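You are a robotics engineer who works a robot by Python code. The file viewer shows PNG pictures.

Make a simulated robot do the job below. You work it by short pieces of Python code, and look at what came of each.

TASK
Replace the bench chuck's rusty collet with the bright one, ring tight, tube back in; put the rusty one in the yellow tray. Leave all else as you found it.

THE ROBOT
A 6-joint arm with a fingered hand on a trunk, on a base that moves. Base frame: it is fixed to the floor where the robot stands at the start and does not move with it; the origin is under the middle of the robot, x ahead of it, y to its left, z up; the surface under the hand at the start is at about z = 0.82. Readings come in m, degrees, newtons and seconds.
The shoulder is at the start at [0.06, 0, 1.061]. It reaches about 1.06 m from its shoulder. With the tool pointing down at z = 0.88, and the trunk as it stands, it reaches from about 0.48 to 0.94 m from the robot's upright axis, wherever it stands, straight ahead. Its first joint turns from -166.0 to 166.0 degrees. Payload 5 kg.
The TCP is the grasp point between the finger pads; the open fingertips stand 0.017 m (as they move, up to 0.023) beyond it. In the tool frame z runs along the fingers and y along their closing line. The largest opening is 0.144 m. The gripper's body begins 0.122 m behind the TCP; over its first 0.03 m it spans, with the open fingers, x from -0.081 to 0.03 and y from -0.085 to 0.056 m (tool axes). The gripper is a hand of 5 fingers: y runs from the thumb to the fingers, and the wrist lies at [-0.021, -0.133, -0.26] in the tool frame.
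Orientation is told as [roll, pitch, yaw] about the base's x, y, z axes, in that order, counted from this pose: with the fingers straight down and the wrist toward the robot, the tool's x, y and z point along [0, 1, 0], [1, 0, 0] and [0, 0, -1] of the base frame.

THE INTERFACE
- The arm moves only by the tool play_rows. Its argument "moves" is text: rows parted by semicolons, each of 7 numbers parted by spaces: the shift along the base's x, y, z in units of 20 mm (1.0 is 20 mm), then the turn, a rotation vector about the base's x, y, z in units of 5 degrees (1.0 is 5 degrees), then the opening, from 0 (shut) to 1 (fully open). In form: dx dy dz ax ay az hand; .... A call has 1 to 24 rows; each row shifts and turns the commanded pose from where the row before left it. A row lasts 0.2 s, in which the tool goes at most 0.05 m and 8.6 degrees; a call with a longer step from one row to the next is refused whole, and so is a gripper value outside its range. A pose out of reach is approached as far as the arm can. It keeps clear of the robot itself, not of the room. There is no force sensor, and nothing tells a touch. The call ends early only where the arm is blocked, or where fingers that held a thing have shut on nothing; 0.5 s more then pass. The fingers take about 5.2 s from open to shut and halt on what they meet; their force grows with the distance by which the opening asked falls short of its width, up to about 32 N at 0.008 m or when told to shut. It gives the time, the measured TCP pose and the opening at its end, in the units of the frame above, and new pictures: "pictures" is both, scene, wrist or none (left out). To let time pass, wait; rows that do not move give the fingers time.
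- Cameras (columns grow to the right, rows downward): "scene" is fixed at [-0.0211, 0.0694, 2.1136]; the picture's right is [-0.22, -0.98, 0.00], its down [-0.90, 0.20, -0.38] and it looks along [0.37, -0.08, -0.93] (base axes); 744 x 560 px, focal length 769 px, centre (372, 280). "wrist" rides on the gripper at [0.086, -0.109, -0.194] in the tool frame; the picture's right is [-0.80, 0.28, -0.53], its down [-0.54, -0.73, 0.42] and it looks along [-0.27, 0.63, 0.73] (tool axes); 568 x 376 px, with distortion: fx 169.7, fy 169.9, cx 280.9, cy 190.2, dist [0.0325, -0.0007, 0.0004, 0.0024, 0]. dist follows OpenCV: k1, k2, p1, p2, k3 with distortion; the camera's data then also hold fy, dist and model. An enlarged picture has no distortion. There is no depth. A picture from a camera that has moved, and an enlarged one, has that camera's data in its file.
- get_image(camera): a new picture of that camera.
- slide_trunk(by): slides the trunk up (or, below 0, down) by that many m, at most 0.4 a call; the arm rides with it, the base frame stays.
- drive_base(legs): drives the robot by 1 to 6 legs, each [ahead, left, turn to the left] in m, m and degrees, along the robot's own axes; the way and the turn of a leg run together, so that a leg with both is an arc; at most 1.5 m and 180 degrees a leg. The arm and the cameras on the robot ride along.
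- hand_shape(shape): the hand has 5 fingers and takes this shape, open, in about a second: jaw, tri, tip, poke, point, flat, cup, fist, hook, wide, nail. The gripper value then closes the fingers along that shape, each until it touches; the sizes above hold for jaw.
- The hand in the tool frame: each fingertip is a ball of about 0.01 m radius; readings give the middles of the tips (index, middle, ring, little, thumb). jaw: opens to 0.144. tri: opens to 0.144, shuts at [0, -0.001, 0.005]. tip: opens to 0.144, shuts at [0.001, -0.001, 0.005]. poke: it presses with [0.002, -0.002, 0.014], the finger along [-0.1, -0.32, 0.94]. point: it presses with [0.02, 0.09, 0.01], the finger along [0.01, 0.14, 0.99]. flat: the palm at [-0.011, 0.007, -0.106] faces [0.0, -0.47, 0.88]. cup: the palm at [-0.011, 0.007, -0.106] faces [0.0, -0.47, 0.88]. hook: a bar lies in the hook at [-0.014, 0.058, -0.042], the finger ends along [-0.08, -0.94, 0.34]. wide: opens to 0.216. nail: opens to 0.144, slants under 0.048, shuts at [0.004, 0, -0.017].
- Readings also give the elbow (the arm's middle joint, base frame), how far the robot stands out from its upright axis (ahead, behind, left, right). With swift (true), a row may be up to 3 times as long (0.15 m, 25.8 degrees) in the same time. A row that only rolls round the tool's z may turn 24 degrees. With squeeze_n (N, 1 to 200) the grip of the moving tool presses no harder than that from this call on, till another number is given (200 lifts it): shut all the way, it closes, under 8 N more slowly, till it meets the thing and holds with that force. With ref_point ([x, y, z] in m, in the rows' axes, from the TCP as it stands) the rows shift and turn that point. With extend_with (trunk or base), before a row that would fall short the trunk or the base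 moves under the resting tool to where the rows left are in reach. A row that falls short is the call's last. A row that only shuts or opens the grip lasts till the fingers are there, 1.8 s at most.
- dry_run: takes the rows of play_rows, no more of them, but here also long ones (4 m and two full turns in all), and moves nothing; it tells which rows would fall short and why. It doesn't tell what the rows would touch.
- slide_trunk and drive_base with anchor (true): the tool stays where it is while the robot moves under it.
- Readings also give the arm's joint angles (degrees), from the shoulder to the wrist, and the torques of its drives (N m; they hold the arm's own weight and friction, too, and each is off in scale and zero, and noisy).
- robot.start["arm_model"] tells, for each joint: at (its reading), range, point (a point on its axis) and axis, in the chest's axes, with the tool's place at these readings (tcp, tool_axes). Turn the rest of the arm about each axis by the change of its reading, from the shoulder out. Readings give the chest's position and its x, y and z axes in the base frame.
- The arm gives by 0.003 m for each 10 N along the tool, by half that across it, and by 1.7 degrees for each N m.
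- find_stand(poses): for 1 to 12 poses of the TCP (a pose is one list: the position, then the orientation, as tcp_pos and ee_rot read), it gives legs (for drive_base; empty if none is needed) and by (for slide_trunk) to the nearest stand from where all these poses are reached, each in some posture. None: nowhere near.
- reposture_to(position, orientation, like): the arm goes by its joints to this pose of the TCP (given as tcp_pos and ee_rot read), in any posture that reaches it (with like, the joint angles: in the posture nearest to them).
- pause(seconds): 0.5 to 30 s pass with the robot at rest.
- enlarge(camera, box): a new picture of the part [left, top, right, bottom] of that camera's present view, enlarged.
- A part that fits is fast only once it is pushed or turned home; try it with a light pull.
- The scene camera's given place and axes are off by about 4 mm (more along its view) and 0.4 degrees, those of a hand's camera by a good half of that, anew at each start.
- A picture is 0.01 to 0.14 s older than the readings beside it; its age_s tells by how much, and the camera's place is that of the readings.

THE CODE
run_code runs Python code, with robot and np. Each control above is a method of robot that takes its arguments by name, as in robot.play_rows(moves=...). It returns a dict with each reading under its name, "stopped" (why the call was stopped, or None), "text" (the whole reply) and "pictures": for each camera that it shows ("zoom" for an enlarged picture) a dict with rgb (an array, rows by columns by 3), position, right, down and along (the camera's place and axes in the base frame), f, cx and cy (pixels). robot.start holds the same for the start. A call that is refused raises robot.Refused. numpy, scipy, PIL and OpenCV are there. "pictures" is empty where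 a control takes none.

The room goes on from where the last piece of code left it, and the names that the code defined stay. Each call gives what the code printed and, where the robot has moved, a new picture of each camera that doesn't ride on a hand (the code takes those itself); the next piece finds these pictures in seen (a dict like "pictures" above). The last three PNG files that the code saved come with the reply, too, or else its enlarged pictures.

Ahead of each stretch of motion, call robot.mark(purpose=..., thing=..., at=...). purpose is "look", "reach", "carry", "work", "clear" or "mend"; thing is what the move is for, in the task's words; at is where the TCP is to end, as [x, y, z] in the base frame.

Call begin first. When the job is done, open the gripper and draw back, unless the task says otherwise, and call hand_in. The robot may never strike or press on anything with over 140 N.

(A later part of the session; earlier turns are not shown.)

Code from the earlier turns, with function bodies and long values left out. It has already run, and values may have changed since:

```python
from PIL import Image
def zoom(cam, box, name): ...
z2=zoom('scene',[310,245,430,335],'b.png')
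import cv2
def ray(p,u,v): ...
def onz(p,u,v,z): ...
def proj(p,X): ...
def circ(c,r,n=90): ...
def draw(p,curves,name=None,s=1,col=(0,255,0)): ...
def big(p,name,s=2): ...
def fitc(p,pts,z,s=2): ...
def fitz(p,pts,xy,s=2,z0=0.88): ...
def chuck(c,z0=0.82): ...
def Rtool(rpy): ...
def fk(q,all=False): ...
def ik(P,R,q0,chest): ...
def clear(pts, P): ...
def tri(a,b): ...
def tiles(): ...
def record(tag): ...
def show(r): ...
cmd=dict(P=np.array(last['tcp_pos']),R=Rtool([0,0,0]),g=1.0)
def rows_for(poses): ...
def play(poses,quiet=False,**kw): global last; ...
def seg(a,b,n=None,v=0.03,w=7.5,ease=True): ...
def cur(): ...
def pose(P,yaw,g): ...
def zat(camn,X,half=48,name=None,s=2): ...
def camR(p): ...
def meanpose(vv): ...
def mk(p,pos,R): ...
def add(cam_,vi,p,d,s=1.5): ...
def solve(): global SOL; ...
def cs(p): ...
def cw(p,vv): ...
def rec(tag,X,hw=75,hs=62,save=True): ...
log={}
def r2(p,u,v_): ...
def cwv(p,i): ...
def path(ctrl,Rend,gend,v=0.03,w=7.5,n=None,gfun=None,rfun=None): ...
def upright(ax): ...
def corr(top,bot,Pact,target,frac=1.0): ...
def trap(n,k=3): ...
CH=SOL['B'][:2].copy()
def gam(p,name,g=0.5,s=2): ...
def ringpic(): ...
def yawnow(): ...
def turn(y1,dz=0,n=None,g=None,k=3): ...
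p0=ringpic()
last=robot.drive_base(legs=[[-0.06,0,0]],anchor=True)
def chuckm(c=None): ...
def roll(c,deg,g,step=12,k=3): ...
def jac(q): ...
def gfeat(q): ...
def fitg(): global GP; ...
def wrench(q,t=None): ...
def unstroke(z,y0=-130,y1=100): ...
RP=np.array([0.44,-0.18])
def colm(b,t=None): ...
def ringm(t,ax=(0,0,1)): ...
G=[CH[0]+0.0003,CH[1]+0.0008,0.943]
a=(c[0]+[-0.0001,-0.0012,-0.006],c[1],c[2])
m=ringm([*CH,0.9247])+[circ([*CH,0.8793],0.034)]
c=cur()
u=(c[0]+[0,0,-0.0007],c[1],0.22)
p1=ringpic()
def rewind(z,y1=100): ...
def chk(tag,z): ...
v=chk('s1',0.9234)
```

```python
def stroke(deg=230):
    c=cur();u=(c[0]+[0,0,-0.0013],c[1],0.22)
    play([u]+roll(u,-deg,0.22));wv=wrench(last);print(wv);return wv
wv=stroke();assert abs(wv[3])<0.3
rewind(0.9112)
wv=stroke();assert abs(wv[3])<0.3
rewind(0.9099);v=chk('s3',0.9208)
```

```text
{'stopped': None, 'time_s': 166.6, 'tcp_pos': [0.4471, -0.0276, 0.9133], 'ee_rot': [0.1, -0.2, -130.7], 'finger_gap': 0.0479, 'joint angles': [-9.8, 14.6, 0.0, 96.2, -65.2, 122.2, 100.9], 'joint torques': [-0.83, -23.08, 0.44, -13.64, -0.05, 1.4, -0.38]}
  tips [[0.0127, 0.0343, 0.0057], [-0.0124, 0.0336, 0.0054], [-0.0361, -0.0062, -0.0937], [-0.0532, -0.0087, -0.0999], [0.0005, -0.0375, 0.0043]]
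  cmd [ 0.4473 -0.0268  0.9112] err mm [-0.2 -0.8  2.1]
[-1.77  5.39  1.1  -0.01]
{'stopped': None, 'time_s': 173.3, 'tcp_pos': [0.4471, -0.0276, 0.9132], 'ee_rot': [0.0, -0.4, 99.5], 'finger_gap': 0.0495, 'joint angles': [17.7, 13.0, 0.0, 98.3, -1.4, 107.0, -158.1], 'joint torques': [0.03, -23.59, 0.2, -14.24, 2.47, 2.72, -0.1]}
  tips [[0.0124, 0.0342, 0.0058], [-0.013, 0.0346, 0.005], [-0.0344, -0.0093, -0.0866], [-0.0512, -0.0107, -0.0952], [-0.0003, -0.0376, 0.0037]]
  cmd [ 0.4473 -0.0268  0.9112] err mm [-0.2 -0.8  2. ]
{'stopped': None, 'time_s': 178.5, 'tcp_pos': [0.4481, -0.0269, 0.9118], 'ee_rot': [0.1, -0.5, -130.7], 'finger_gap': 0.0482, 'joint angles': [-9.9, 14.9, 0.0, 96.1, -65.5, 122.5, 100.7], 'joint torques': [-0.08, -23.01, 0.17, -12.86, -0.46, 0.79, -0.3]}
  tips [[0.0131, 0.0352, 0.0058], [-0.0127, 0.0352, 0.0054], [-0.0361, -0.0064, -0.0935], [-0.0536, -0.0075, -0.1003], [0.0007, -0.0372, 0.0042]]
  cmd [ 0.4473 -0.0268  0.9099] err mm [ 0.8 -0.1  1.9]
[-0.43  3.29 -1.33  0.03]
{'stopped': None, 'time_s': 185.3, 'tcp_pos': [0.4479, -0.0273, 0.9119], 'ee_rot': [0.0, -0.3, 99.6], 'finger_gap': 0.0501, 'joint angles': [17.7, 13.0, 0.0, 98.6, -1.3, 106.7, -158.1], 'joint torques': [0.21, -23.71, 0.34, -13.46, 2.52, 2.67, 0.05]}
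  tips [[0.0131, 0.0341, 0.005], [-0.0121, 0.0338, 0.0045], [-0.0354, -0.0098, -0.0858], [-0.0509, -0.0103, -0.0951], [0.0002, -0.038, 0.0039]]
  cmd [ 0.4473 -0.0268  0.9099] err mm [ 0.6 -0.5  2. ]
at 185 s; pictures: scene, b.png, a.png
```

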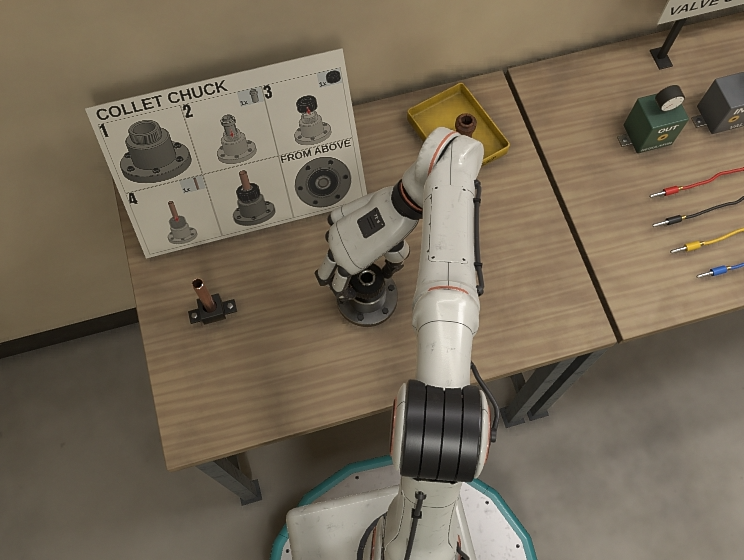

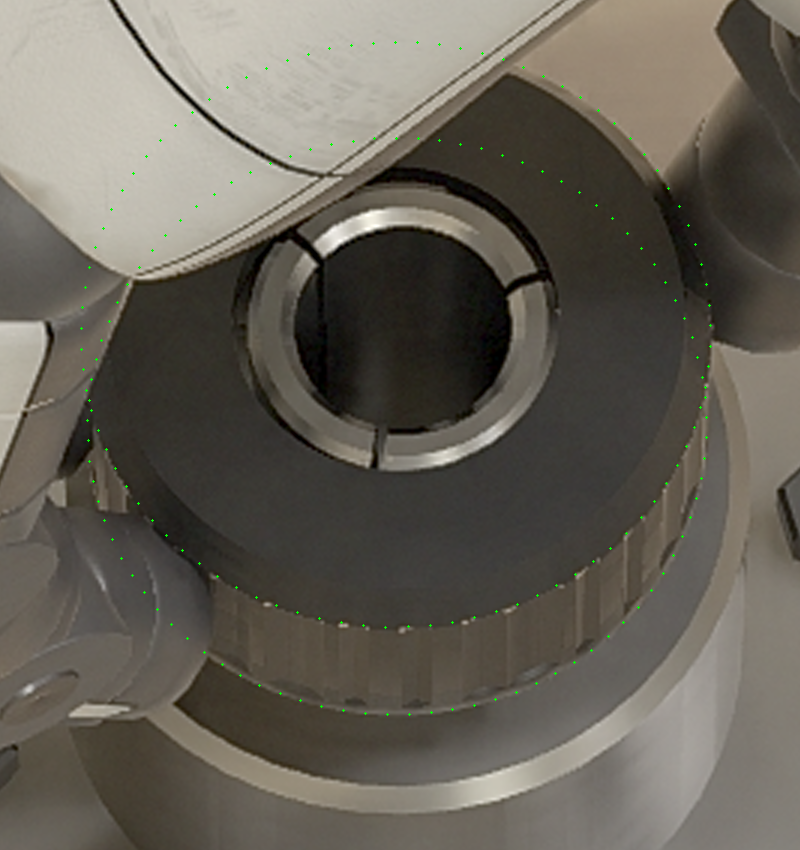

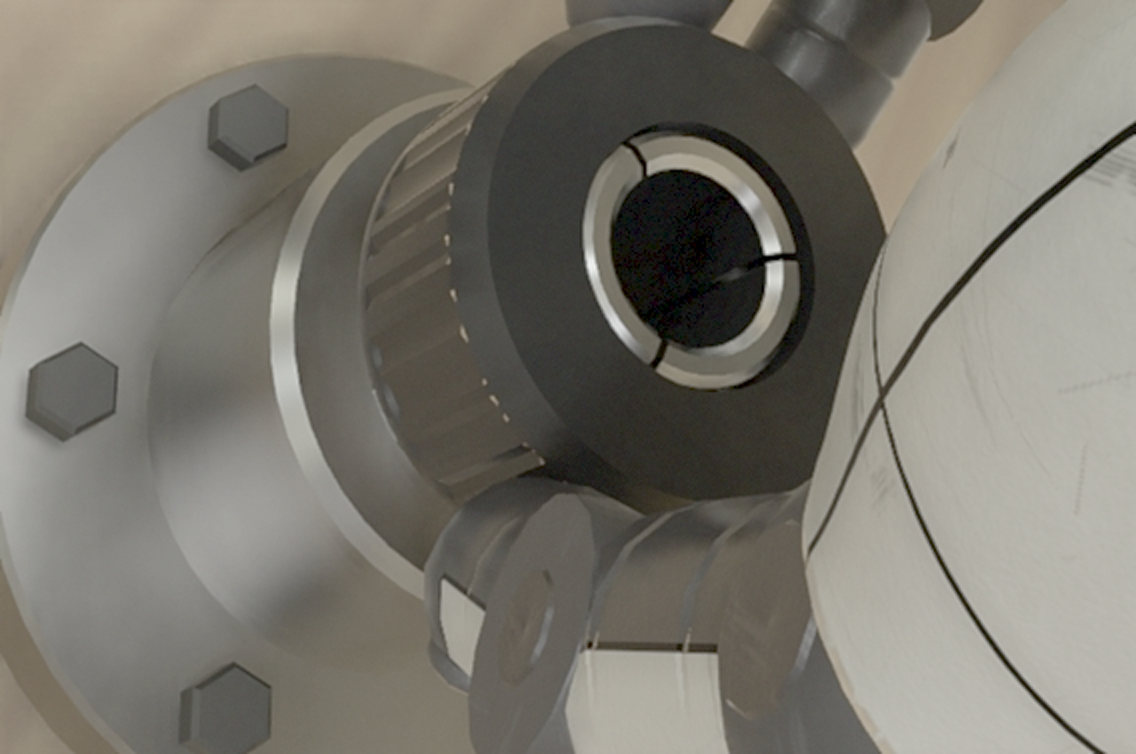

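```python
wv=stroke();assert abs(wv[3])<0.3
rewind(0.9086);v=chk('s4',0.9195)
```

```text
{'stopped': None, 'time_s': 190.6, 'tcp_pos': [0.4486, -0.0256, 0.9105], 'ee_rot': [0.1, -0.1, -130.4], 'finger_gap': 0.0498, 'joint angles': [-9.8, 14.8, 0.0, 96.3, -65.0, 121.8, 101.0], 'joint torques': [-0.15, -22.55, 0.29, -12.46, -0.28, 0.89, -0.29]}
  tips [[0.0122, 0.0344, 0.005], [-0.0121, 0.0338, 0.0045], [-0.0358, -0.0067, -0.0938], [-0.0524, -0.0079, -0.1003], [0.0009, -0.0371, 0.004]]
  cmd [ 0.4473 -0.0268  0.9086] err mm [1.3 1.2 1.9]
[-0.68  3.48 -2.33 -0.02]
{'stopped': None, 'time_s': 197.2, 'tcp_pos': [0.4475, -0.028, 0.909], 'ee_rot': [0.1, 0.1, 99.5], 'finger_gap': 0.0503, 'joint angles': [17.6, 13.0, 0.0, 98.8, -1.1, 105.9, -157.6], 'joint torques': [0.65, -23.99, 0.32, -13.61, 2.25, 2.32, 0.0]}
  tips [[0.0129, 0.0343, 0.0052], [-0.0129, 0.0334, 0.0054], [-0.0356, -0.0089, -0.0861], [-0.0506, -0.0098, -0.0954], [0.0002, -0.0368, 0.0044]]
  cmd [ 0.4473 -0.0268  0.9086] err mm [ 0.2 -1.2  0.4]
at 197 s; pictures: scene, b.png, a.png
```

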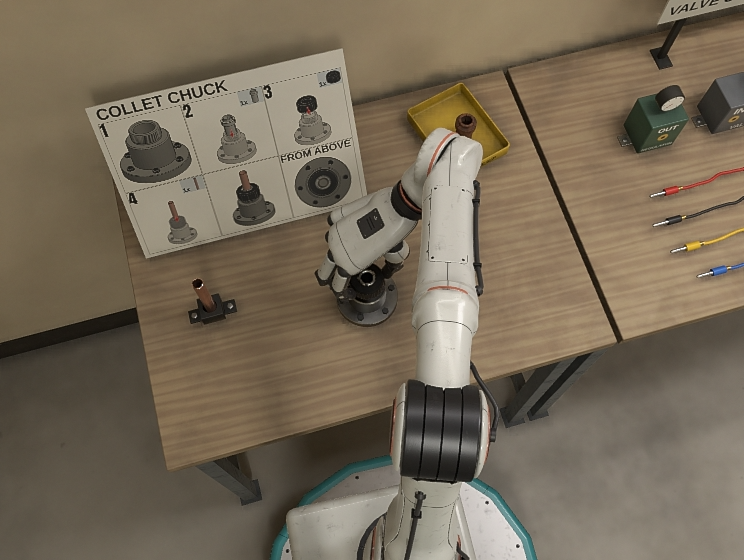

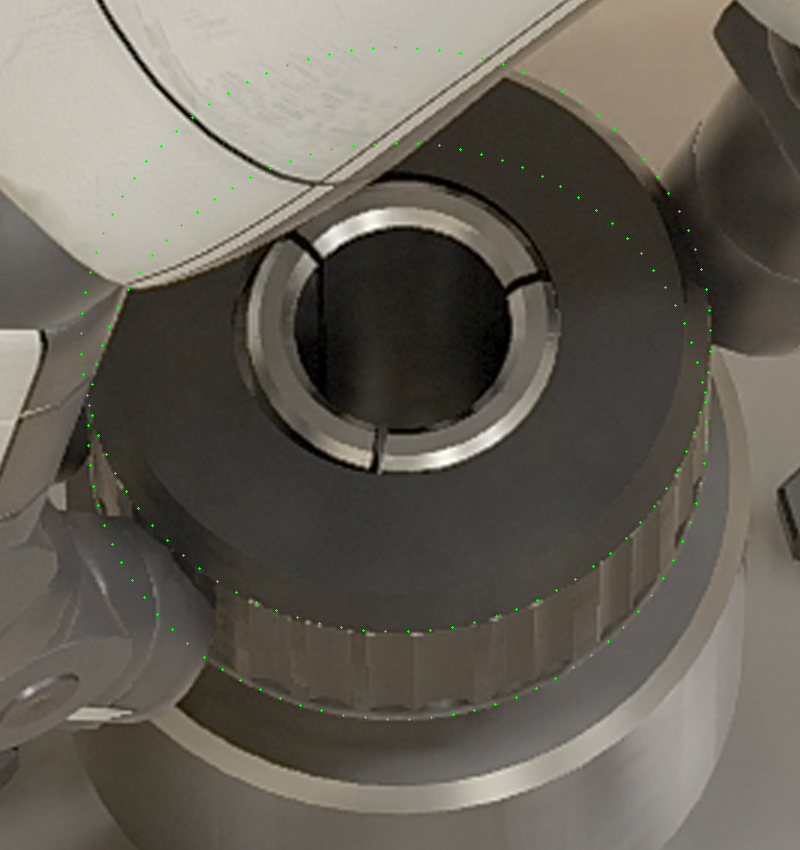

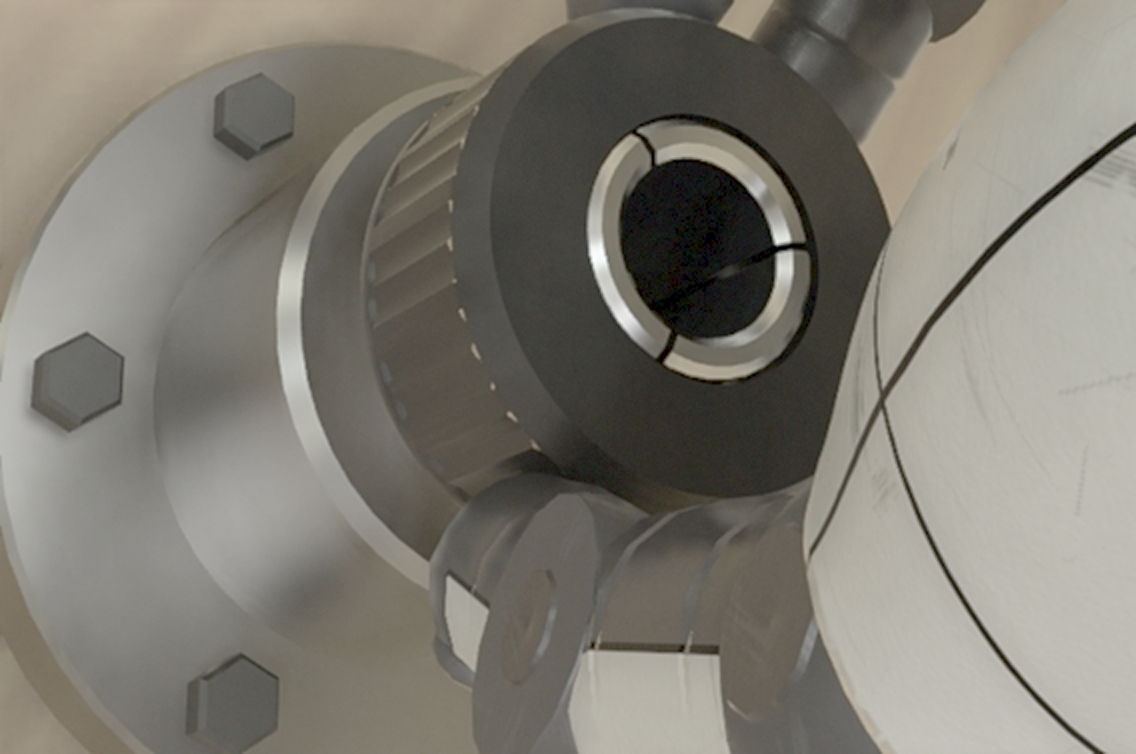

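```python
wv=stroke(150);tot=150
while abs(wv[3])<0.5 and tot<225 and not last['stopped']:
    play(roll(cur(),-15,0.22,5,1));tot+=15;wv=wrench(last);print(tot,wv)
gam(ringpic(),'a.png')
```

```text
{'stopped': None, 'time_s': 201.1, 'tcp_pos': [0.4476, -0.0277, 0.9087], 'ee_rot': [0.2, -0.1, -50.7], 'finger_gap': 0.0496, 'joint angles': [-10.2, -12.5, 0.0, 127.1, -57.9, 62.2, 66.1], 'joint torques': [0.04, -14.33, 0.27, -16.43, -1.7, -1.24, 0.0]}
  tips [[0.0129, 0.0343, 0.0052], [-0.0135, 0.0352, 0.0061], [-0.0364, -0.0056, -0.092], [-0.0515, -0.0079, -0.1001], [0.0002, -0.0368, 0.0044]]
  cmd [ 0.4473 -0.0268  0.9073] err mm [ 0.3 -0.9  1.4]
[ 0.61  2.34  0.6  -0.  ]
{'stopped': None, 'time_s': 202.2, 'tcp_pos': [0.4479, -0.0274, 0.9087], 'ee_rot': [-0.2, 0.1, -65.6], 'finger_gap': 0.0496, 'joint angles': [-12.9, -7.3, 0.0, 122.1, -62.1, 75.1, 75.9], 'joint torques': [0.18, -15.68, 0.48, -15.95, -1.8, -0.8, 0.02]}
  tips [[0.0129, 0.0343, 0.0052], [-0.0135, 0.0352, 0.0061], [-0.0364, -0.0056, -0.092], [-0.0515, -0.0079, -0.1001], [0.0002, -0.0368, 0.0044]]
  cmd [ 0.4473 -0.0268  0.9073] err mm [ 0.6 -0.6  1.4]
165 [ 0.8   2.58  0.38 -0.06]
{'stopped': None, 'time_s': 203.1, 'tcp_pos': [0.4479, -0.0273, 0.9087], 'ee_rot': [0.3, -0.1, -80.6], 'finger_gap': 0.0492, 'joint angles': [-14.2, -2.1, 0.0, 116.9, -64.3, 86.7, 84.0], 'joint torques': [-0.07, -17.82, 0.37, -15.24, -1.81, -0.12, -0.05]}
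  tips [[0.0129, 0.0343, 0.0052], [-0.0114, 0.0345, 0.0051], [-0.0364, -0.0056, -0.092], [-0.0515, -0.0079, -0.1001], [0.0003, -0.0356, 0.0035]]
  cmd [ 0.4473 -0.0268  0.9073] err mm [ 0.6 -0.5  1.4]
180 [-0.64  2.82  1.62 -0.1 ]
{'stopped': None, 'time_s': 204.0, 'tcp_pos': [0.4479, -0.027, 0.9086], 'ee_rot': [0.0, -0.1, -95.2], 'finger_gap': 0.0491, 'joint angles': [-13.8, 3.4, 0.0, 110.7, -65.0, 97.9, 89.4], 'joint torques': [1.61, -19.53, 0.33, -13.88, -1.88, 1.02, 0.02]}
  tips [[0.0129, 0.0343, 0.0052], [-0.0114, 0.0345, 0.0051], [-0.0364, -0.0056, -0.092], [-0.0515, -0.0079, -0.1001], [-0.0006, -0.037, 0.0036]]
  cmd [ 0.4473 -0.0268  0.9073] err mm [ 0.6 -0.2  1.3]
195 [-3.21  0.28  2.14 -0.32]
{'stopped': None, 'time_s': 205.0, 'tcp_pos': [0.4478, -0.0261, 0.9091], 'ee_rot': [0.1, -0.2, -109.6], 'finger_gap': 0.0485, 'joint angles': [-12.7, 8.6, 0.0, 104.5, -65.4, 108.1, 94.4], 'joint torques': [0.71, -21.62, 0.51, -13.13, -0.61, 1.9, 0.12]}
  tips [[0.0129, 0.0343, 0.0052], [-0.0114, 0.0345, 0.0051], [-0.0364, -0.0056, -0.092], [-0.0515, -0.0079, -0.1001], [-0.0043, -0.0366, 0.0036]]
  cmd [ 0.4473 -0.0268  0.9073] err mm [0.5 0.7 1.8]
210 [-4.44  3.45  1.94 -0.62]
at 205 s; pictures: scene, a.png
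```

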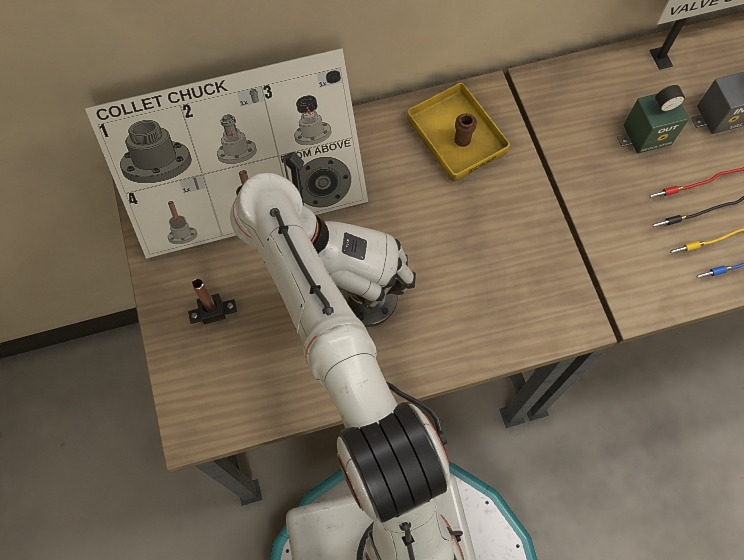

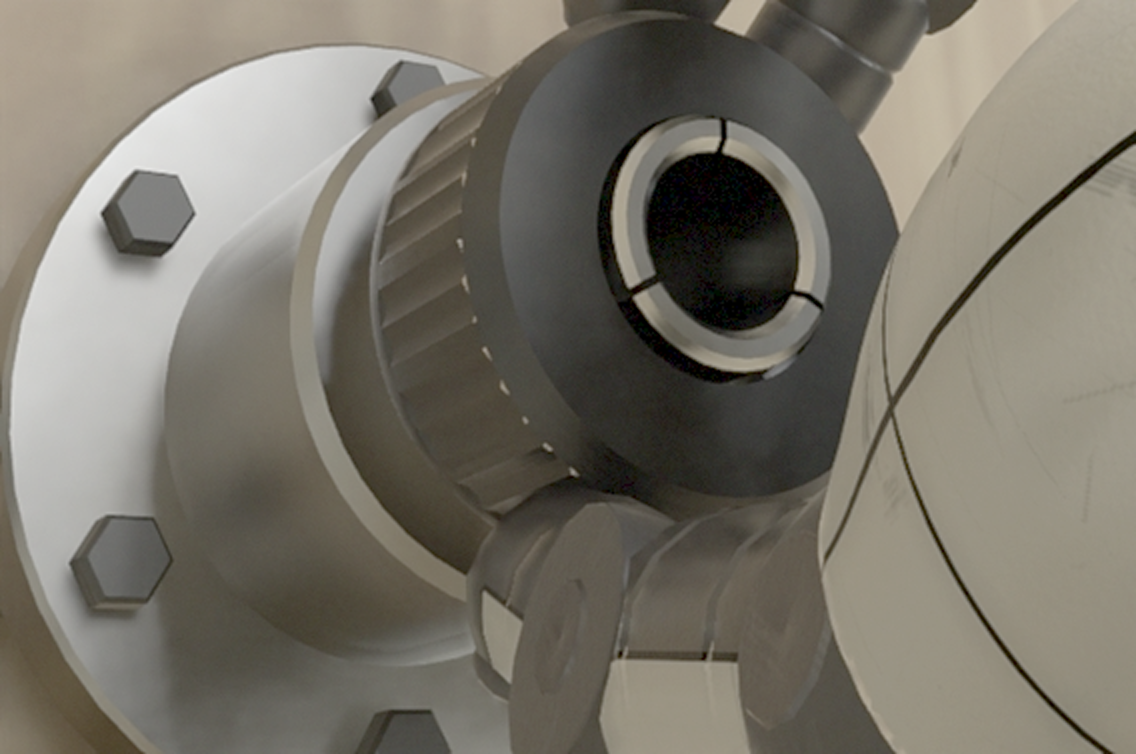

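```python
def unwrap(tag):
    v=rec(tag,[*CH,0.905],48,save=False);p=cw(v['z'],v)
    a=np.radians(np.linspace(-35,75,1100));out=[]
    for r_,zs in[(0.0295,np.linspace(0.919,0.889,120))]:
        X=np.array([[CH[0]+r_*np.cos(a),CH[1]+r_*np.sin(a),np.full_like(a,z)] for z in zs]).transpose(0,2,1)
        q=proj(p,X.reshape(-1,3)).reshape(len(zs),-1,2).astype(np.float32);out.append(cv2.remap(p['rgb'],q[...,0],q[...,1],cv2.INTER_CUBIC))
    return (255*(out[0]/255.)**0.45).astype(np.uint8)
U_=[unwrap('t0')]
for k in range(2):
    play(roll(cur(),-7,0.2,3.5,1),squeeze_n=30);wv=wrench(last);print(wv);U_.append(unwrap('t%d'%(k+1)))
    if abs(wv[3])>1.1:break
Image.fromarray(np.vstack(U_)).save('b.png');gam(ringpic(),'a.png')
```

```text
{'stopped': None, 'time_s': 205.9, 'tcp_pos': [0.4476, -0.0259, 0.9091], 'ee_rot': [0.1, -0.3, -115.8], 'finger_gap': 0.0474, 'joint angles': [-12.0, 10.6, 0.0, 102.1, -65.4, 112.2, 96.6], 'joint torques': [0.81, -21.4, 0.19, -12.97, -0.47, 2.22, 0.33]}
  tips [[0.0137, 0.0347, 0.0042], [-0.0114, 0.0345, 0.0051], [-0.0364, -0.0056, -0.092], [-0.0515, -0.0079, -0.1001], [-0.0043, -0.0366, 0.0036]]
  cmd [ 0.4473 -0.0268  0.9073] err mm [0.3 0.9 1.8]
[-4.08  3.26  1.24 -0.87]
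{'stopped': None, 'time_s': 207.0, 'tcp_pos': [0.4483, -0.0263, 0.9092], 'ee_rot': [-0.1, -0.4, -122.6], 'finger_gap': 0.0465, 'joint angles': [-10.9, 12.9, 0.0, 99.1, -65.2, 116.8, 98.3], 'joint torques': [1.02, -23.27, 0.38, -13.39, -0.23, 2.35, 0.68]}
  tips [[0.0137, 0.0332, 0.0052], [-0.0114, 0.0345, 0.0051], [-0.0364, -0.0056, -0.092], [-0.0515, -0.0079, -0.1001], [-0.0043, -0.0366, 0.0036]]
  cmd [ 0.4473 -0.0268  0.9073] err mm [1.  0.5 1.9]
[-2.52  3.72  1.86 -1.24]
at 207 s; pictures: scene, b.png, a.png
```

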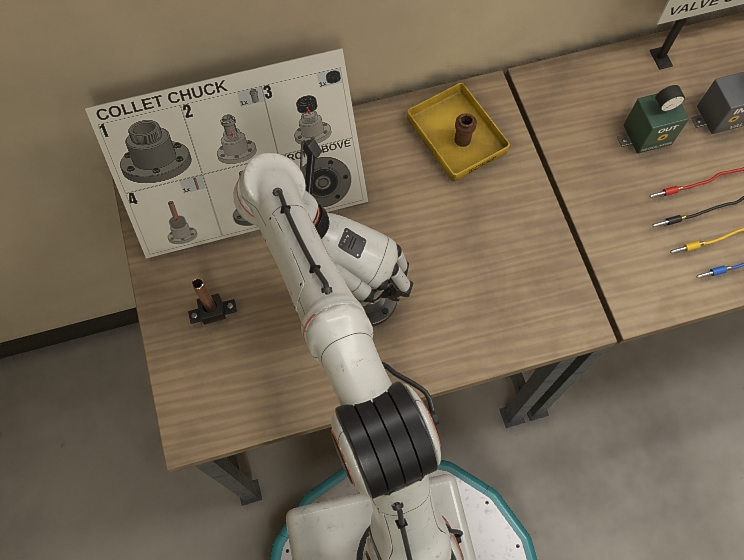

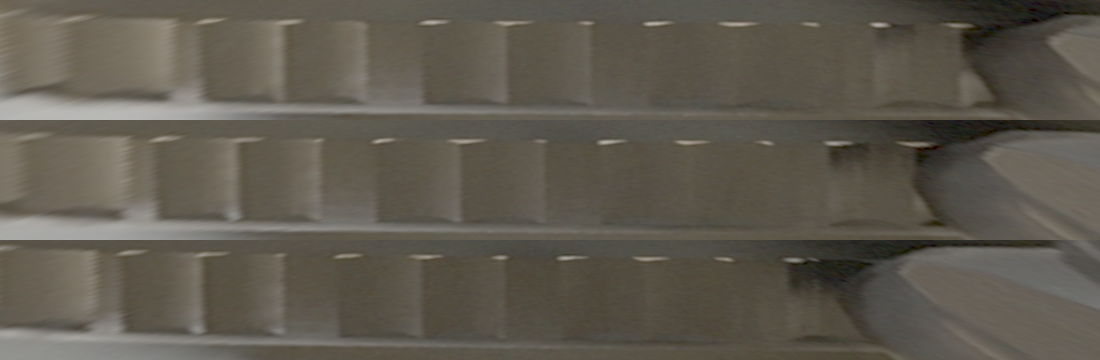

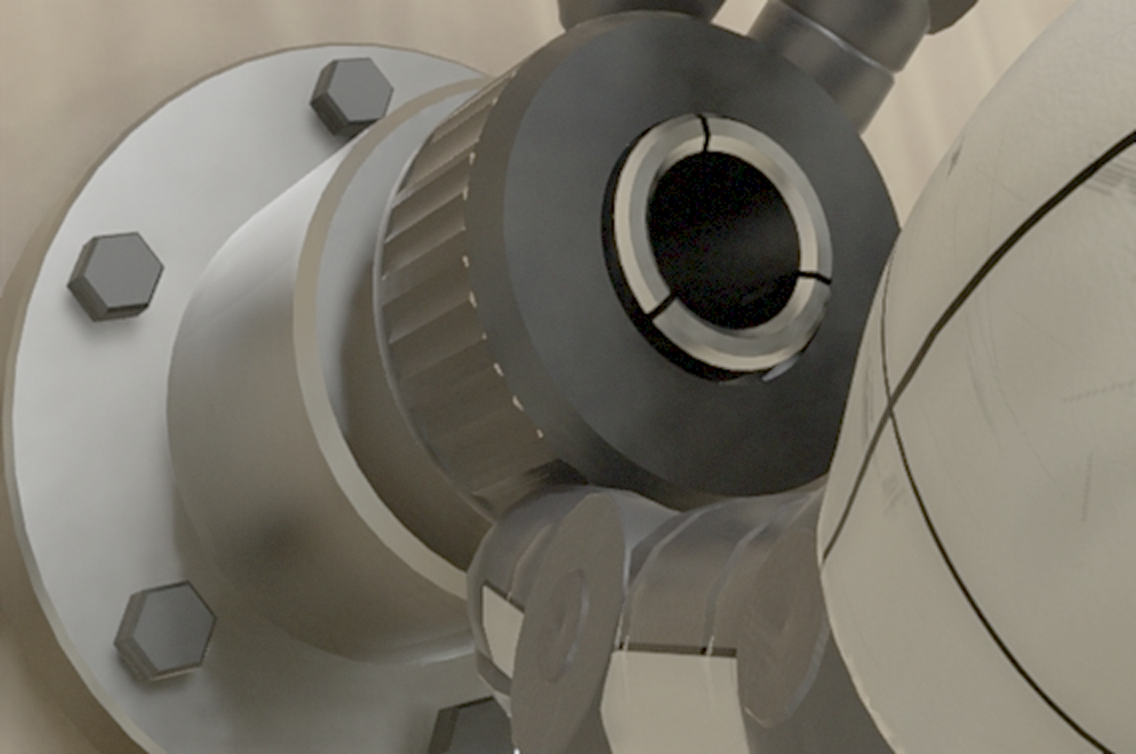

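```python
robot.mark(purpose='clear',thing='ring',at=[*CH,0.96])
c=cur();play([(c[0],c[1],0.48)]);U_.append(unwrap('t3'))
vv=log['ringgrip'];p=cw(p0,vv);a=np.radians(np.linspace(-35,75,1100));zs=np.linspace(0.919,0.889,120)
X=np.array([[CH[0]+.0295*np.cos(a),CH[1]+.0295*np.sin(a),np.full_like(a,z)] for z in zs]).transpose(0,2,1)
q=proj(p,X.reshape(-1,3)).reshape(len(zs),-1,2).astype(np.float32);o=(255*(cv2.remap(p['rgb'],q[...,0],q[...,1],cv2.INTER_CUBIC)/255.)**0.45).astype(np.uint8)
Image.fromarray(np.vstack(U_+[o])).save('b.png')
tz=zat('scene',[0.49,0.246,0.9],62);draw(cs(tz),[circ([0.48,0.246,0.955],0.0092),circ([0.48,0.246,0.8498],0.0122)],'a.png',2);
```

```text
{'stopped': None, 'time_s': 209.3, 'tcp_pos': [0.4484, -0.0261, 0.909], 'ee_rot': [-0.2, -0.3, -124.7], 'finger_gap': 0.0695, 'joint angles': [-10.7, 13.3, 0.0, 98.6, -65.1, 118.2, 99.0], 'joint torques': [1.57, -22.87, 0.38, -13.06, -1.71, 0.38, -0.13]}
  tips [[0.0128, 0.0453, 0.0057], [-0.0114, 0.0443, 0.0047], [-0.0351, -0.0098, -0.0795], [-0.0508, -0.0121, -0.0877], [-0.0001, -0.0462, 0.0037]]
  cmd [ 0.4473 -0.0268  0.9073] err mm [1.1 0.7 1.7]
at 209 s; pictures: scene, b.png, a.png
```

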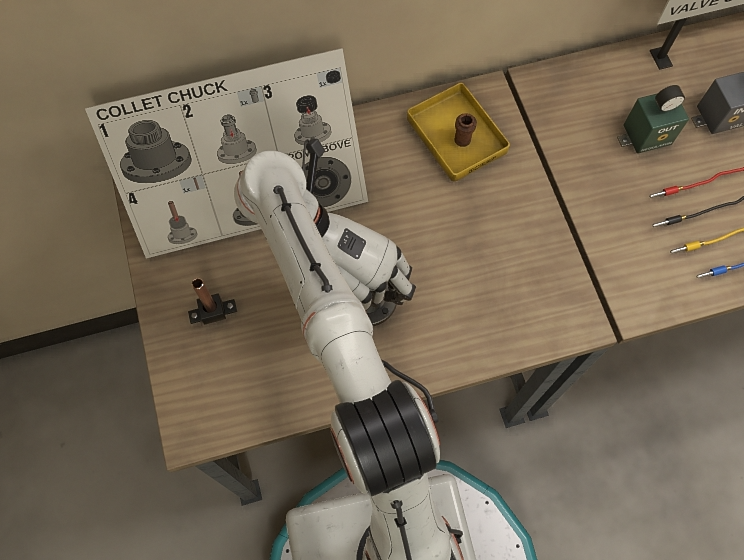

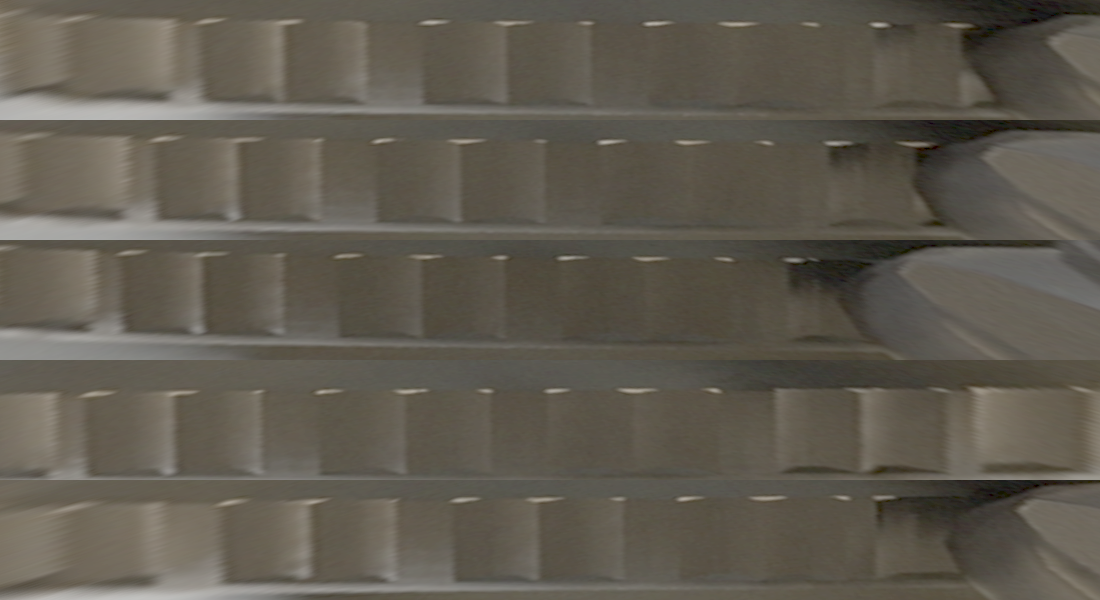

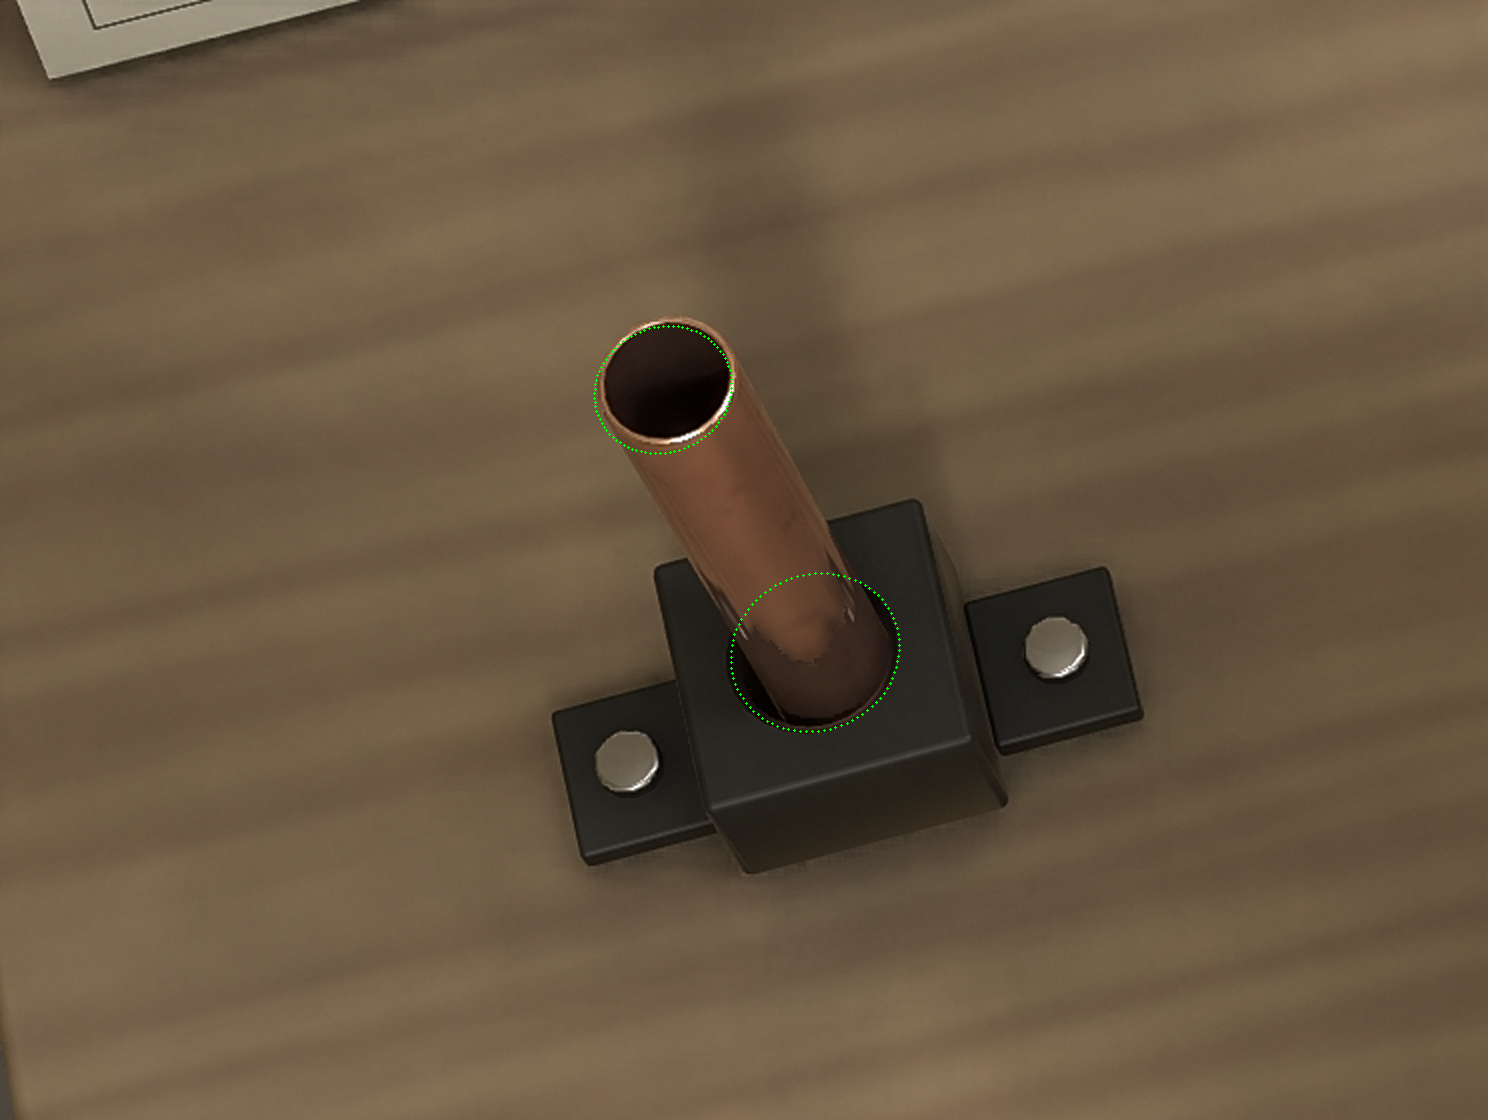

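```python
gam(log['t2']['z'],'a.png');gam(log['t3']['z'],'b.png')
```

```text
at 209 s; pictures: a.png, b.png
```

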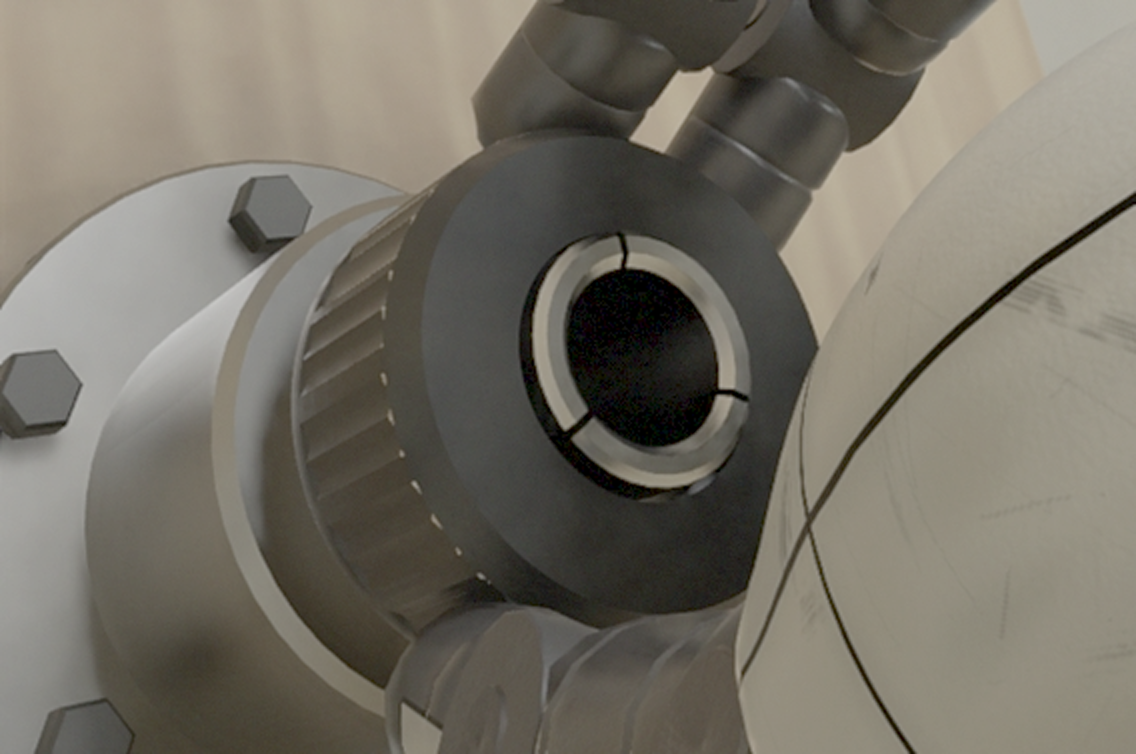

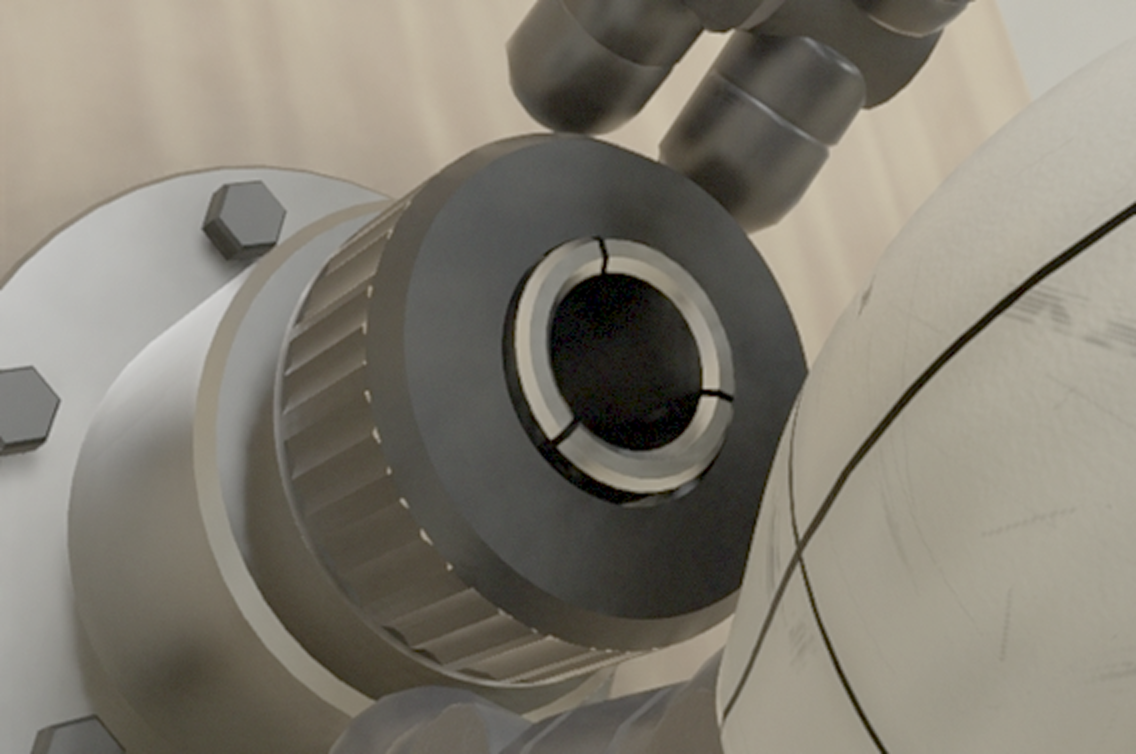

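```python
outs=[]
for tag,uv in[('t2',(641,357)),('t3',(625,361))]:
    vv=log[tag];p=cw(vv['z'],vv);X0=onz(p,(uv[0]+.5)/2-.5,(uv[1]+.5)/2-.5,0.9185);p['position']=p['position']+np.r_[CH-X0[:2],0]
    def samp(X): 
        q=proj(p,X.reshape(-1,3)).reshape(X.shape[0],-1,2).astype(np.float32);return cv2.remap(p['rgb'].astype(np.float32).mean(2),q[...,0],q[...,1],cv2.INTER_CUBIC)
    a=np.radians(np.linspace(-35,75,1100));side=samp(np.array([[CH[0]+.0295*np.cos(a),CH[1]+.0295*np.sin(a),np.full_like(a,z)] for z in zs]).transpose(0,2,1))
    a=np.radians(np.linspace(-150,125,1100));tp=samp(np.array([[CH[0]+r*np.cos(a),CH[1]+r*np.sin(a),np.full_like(a,0.9183)] for r in np.linspace(.0165,.026,120)]).transpose(0,2,1))
    tp=cv2.GaussianBlur(tp,(0,0),5);tp=tp/cv2.GaussianBlur(tp,(0,0),45)
    outs.append((np.clip(255*(side/side.max()).clip(0)**0.5,0,255),np.clip(128+(tp-1)*700,0,255)))
Image.fromarray(np.vstack([outs[0][0],outs[1][0],outs[0][1],outs[1][1]]).astype(np.uint8)).save('a.png')
```

```text
at 209 s; pictures: a.png
```

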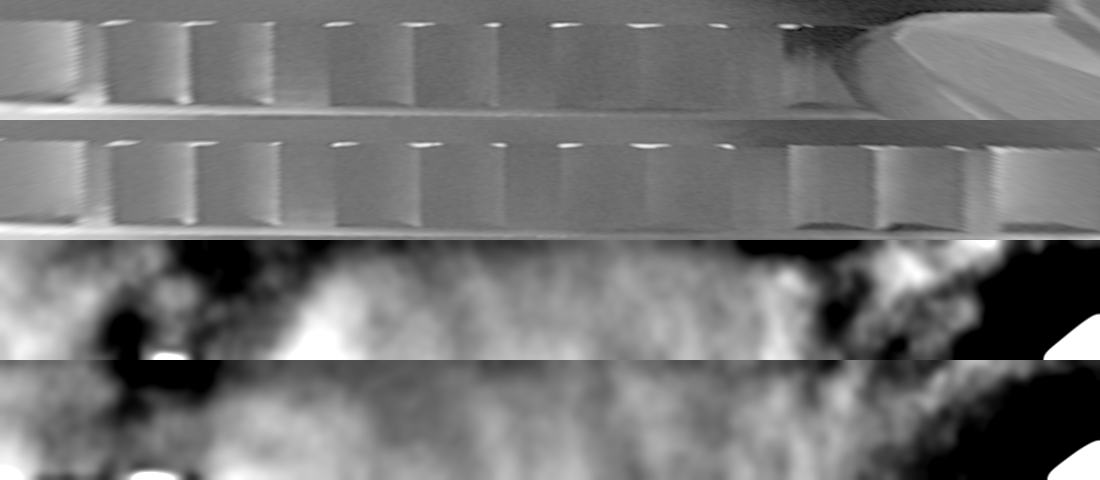

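```python
c=cur();y0=yawnow()
play(seg(c,pose([*c[0][:2],0.96],-104,0.48),n=4),quiet=True)
G=[0.4808,0.2452,0.932]
robot.mark(purpose='reach',thing='tube',at=G)
ps=path([[*CH,1.01],[0.46,0.12,1.015],[G[0],G[1],1.015],[G[0],G[1],0.985]],cmd['R'],0.3,n=24)
ps=[(p[0],Rtool([0,0,-104+184.5*s]),p[2]) for p,s in zip(ps,trap(24))]
assert 'every row' in robot.dry_run(moves=rows_for(ps)[0])['text']
play(ps)
v=rec('tb0',[0.48,0.246,0.93],65,save=False)
m=[circ([0.4808,0.2455,0.956],0.0092),circ([0.48,0.246,0.8498],0.0122)]
draw(cw(v['z'],v),m,'a.png',2);print(meanpose(v)[0]);big(v['s'],'b.png',1)
```

```text
{'stopped': None, 'time_s': 215.9, 'tcp_pos': [0.481, 0.2447, 0.9865], 'ee_rot': [-0.1, 0.1, 80.0], 'finger_gap': 0.0442, 'joint angles': [-12.9, 6.8, 0.0, 95.6, 15.0, 78.4, -101.3], 'joint torques': [1.1, -23.35, 0.21, -15.96, 2.23, 0.62, -0.04]}
  tips [[0.0123, 0.0306, 0.0048], [-0.0121, 0.0312, 0.0049], [-0.0351, -0.0098, -0.0795], [-0.0508, -0.0121, -0.0877], [0.0, -0.0328, 0.0042]]
  cmd [0.4808 0.2452 0.985 ] err mm [ 0.2 -0.5  1.5]
[0.4804 0.2455 0.9863]
at 216 s; pictures: scene, a.png, b.png
```

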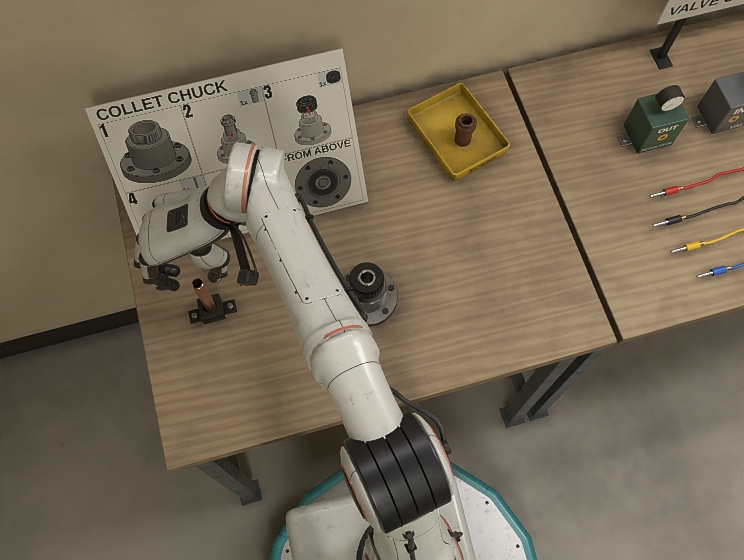

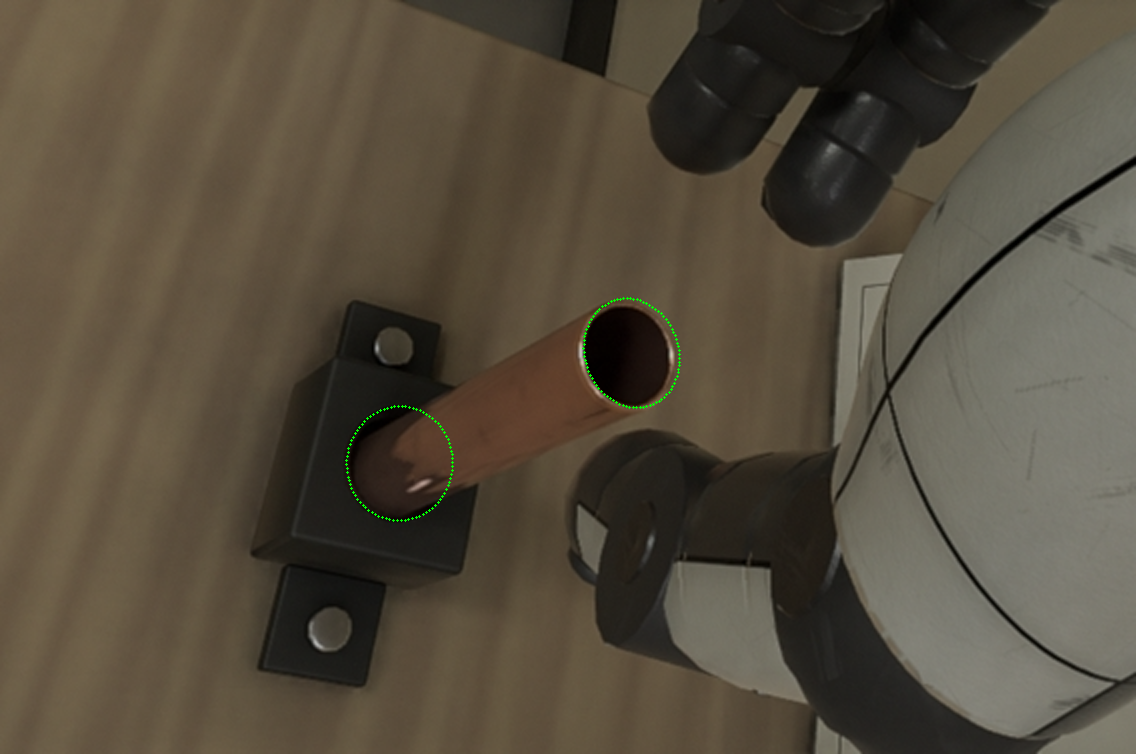

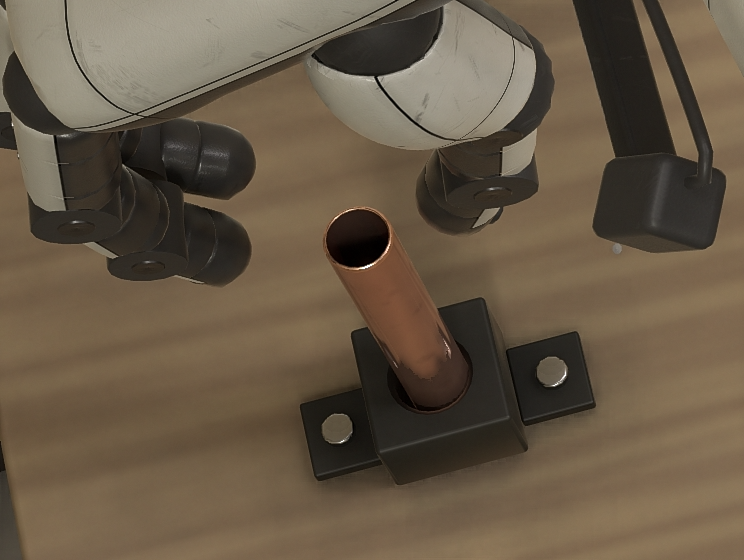

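```python
zz=robot.enlarge(camera='scene',box=[310,245,430,335])['pictures']['zoom']
def cmpimg(A,B,sl,name,s=2.6,g=0.6):
    im=np.hstack([A['rgb'][sl],B['rgb'][sl]]);im=(255*(im/255.)**g).astype(np.uint8);Image.fromarray(cv2.resize(im,None,fx=s,fy=s,interpolation=cv2.INTER_CUBIC)).save(name)
cmpimg(z2,zz,np.s_[70:390,215:495],'c.png')
for im in(z2,zz): print(im['rgb'][330:346,335:370].mean((1,2)).round(0))
a=pose([0.4806,0.2447,0.931],80.5,0.2)
play(seg(cur(),a,n=5)+[(a[0],a[1],0.0)],squeeze_n=15);print(wrench(last))
v=rec('tb1',[0.48,0.246,0.9],65);big(v['s'],'b.png',1)
```

```text
[33. 33. 33. 33. 30. 26. 29. 44. 52. 37. 18. 19. 20. 21. 21. 21.]
[35. 35. 35. 34. 33. 31. 31. 44. 52. 41. 22. 24. 25. 25. 25. 25.]
{'stopped': None, 'time_s': 219.0, 'tcp_pos': [0.4807, 0.2436, 0.9333], 'ee_rot': [-0.1, 0.1, 80.0], 'finger_gap': 0.0106, 'joint angles': [-12.7, 8.3, 0.0, 101.2, 19.6, 71.4, -103.9], 'joint torques': [1.17, -23.71, 0.33, -16.21, 2.22, 0.67, -0.06]}
  tips [[0.0125, 0.0128, 0.0063], [-0.0123, 0.0125, 0.0053], [-0.0348, -0.0099, -0.0842], [-0.0511, -0.0101, -0.0938], [0.0007, -0.0162, 0.0037]]
  cmd [0.4806 0.2447 0.931 ] err mm [ 0.1 -1.1  2.3]
[-0.1  -0.13  0.27 -0.03]
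at 219 s; pictures: scene, c.png, a.png, b.png
```

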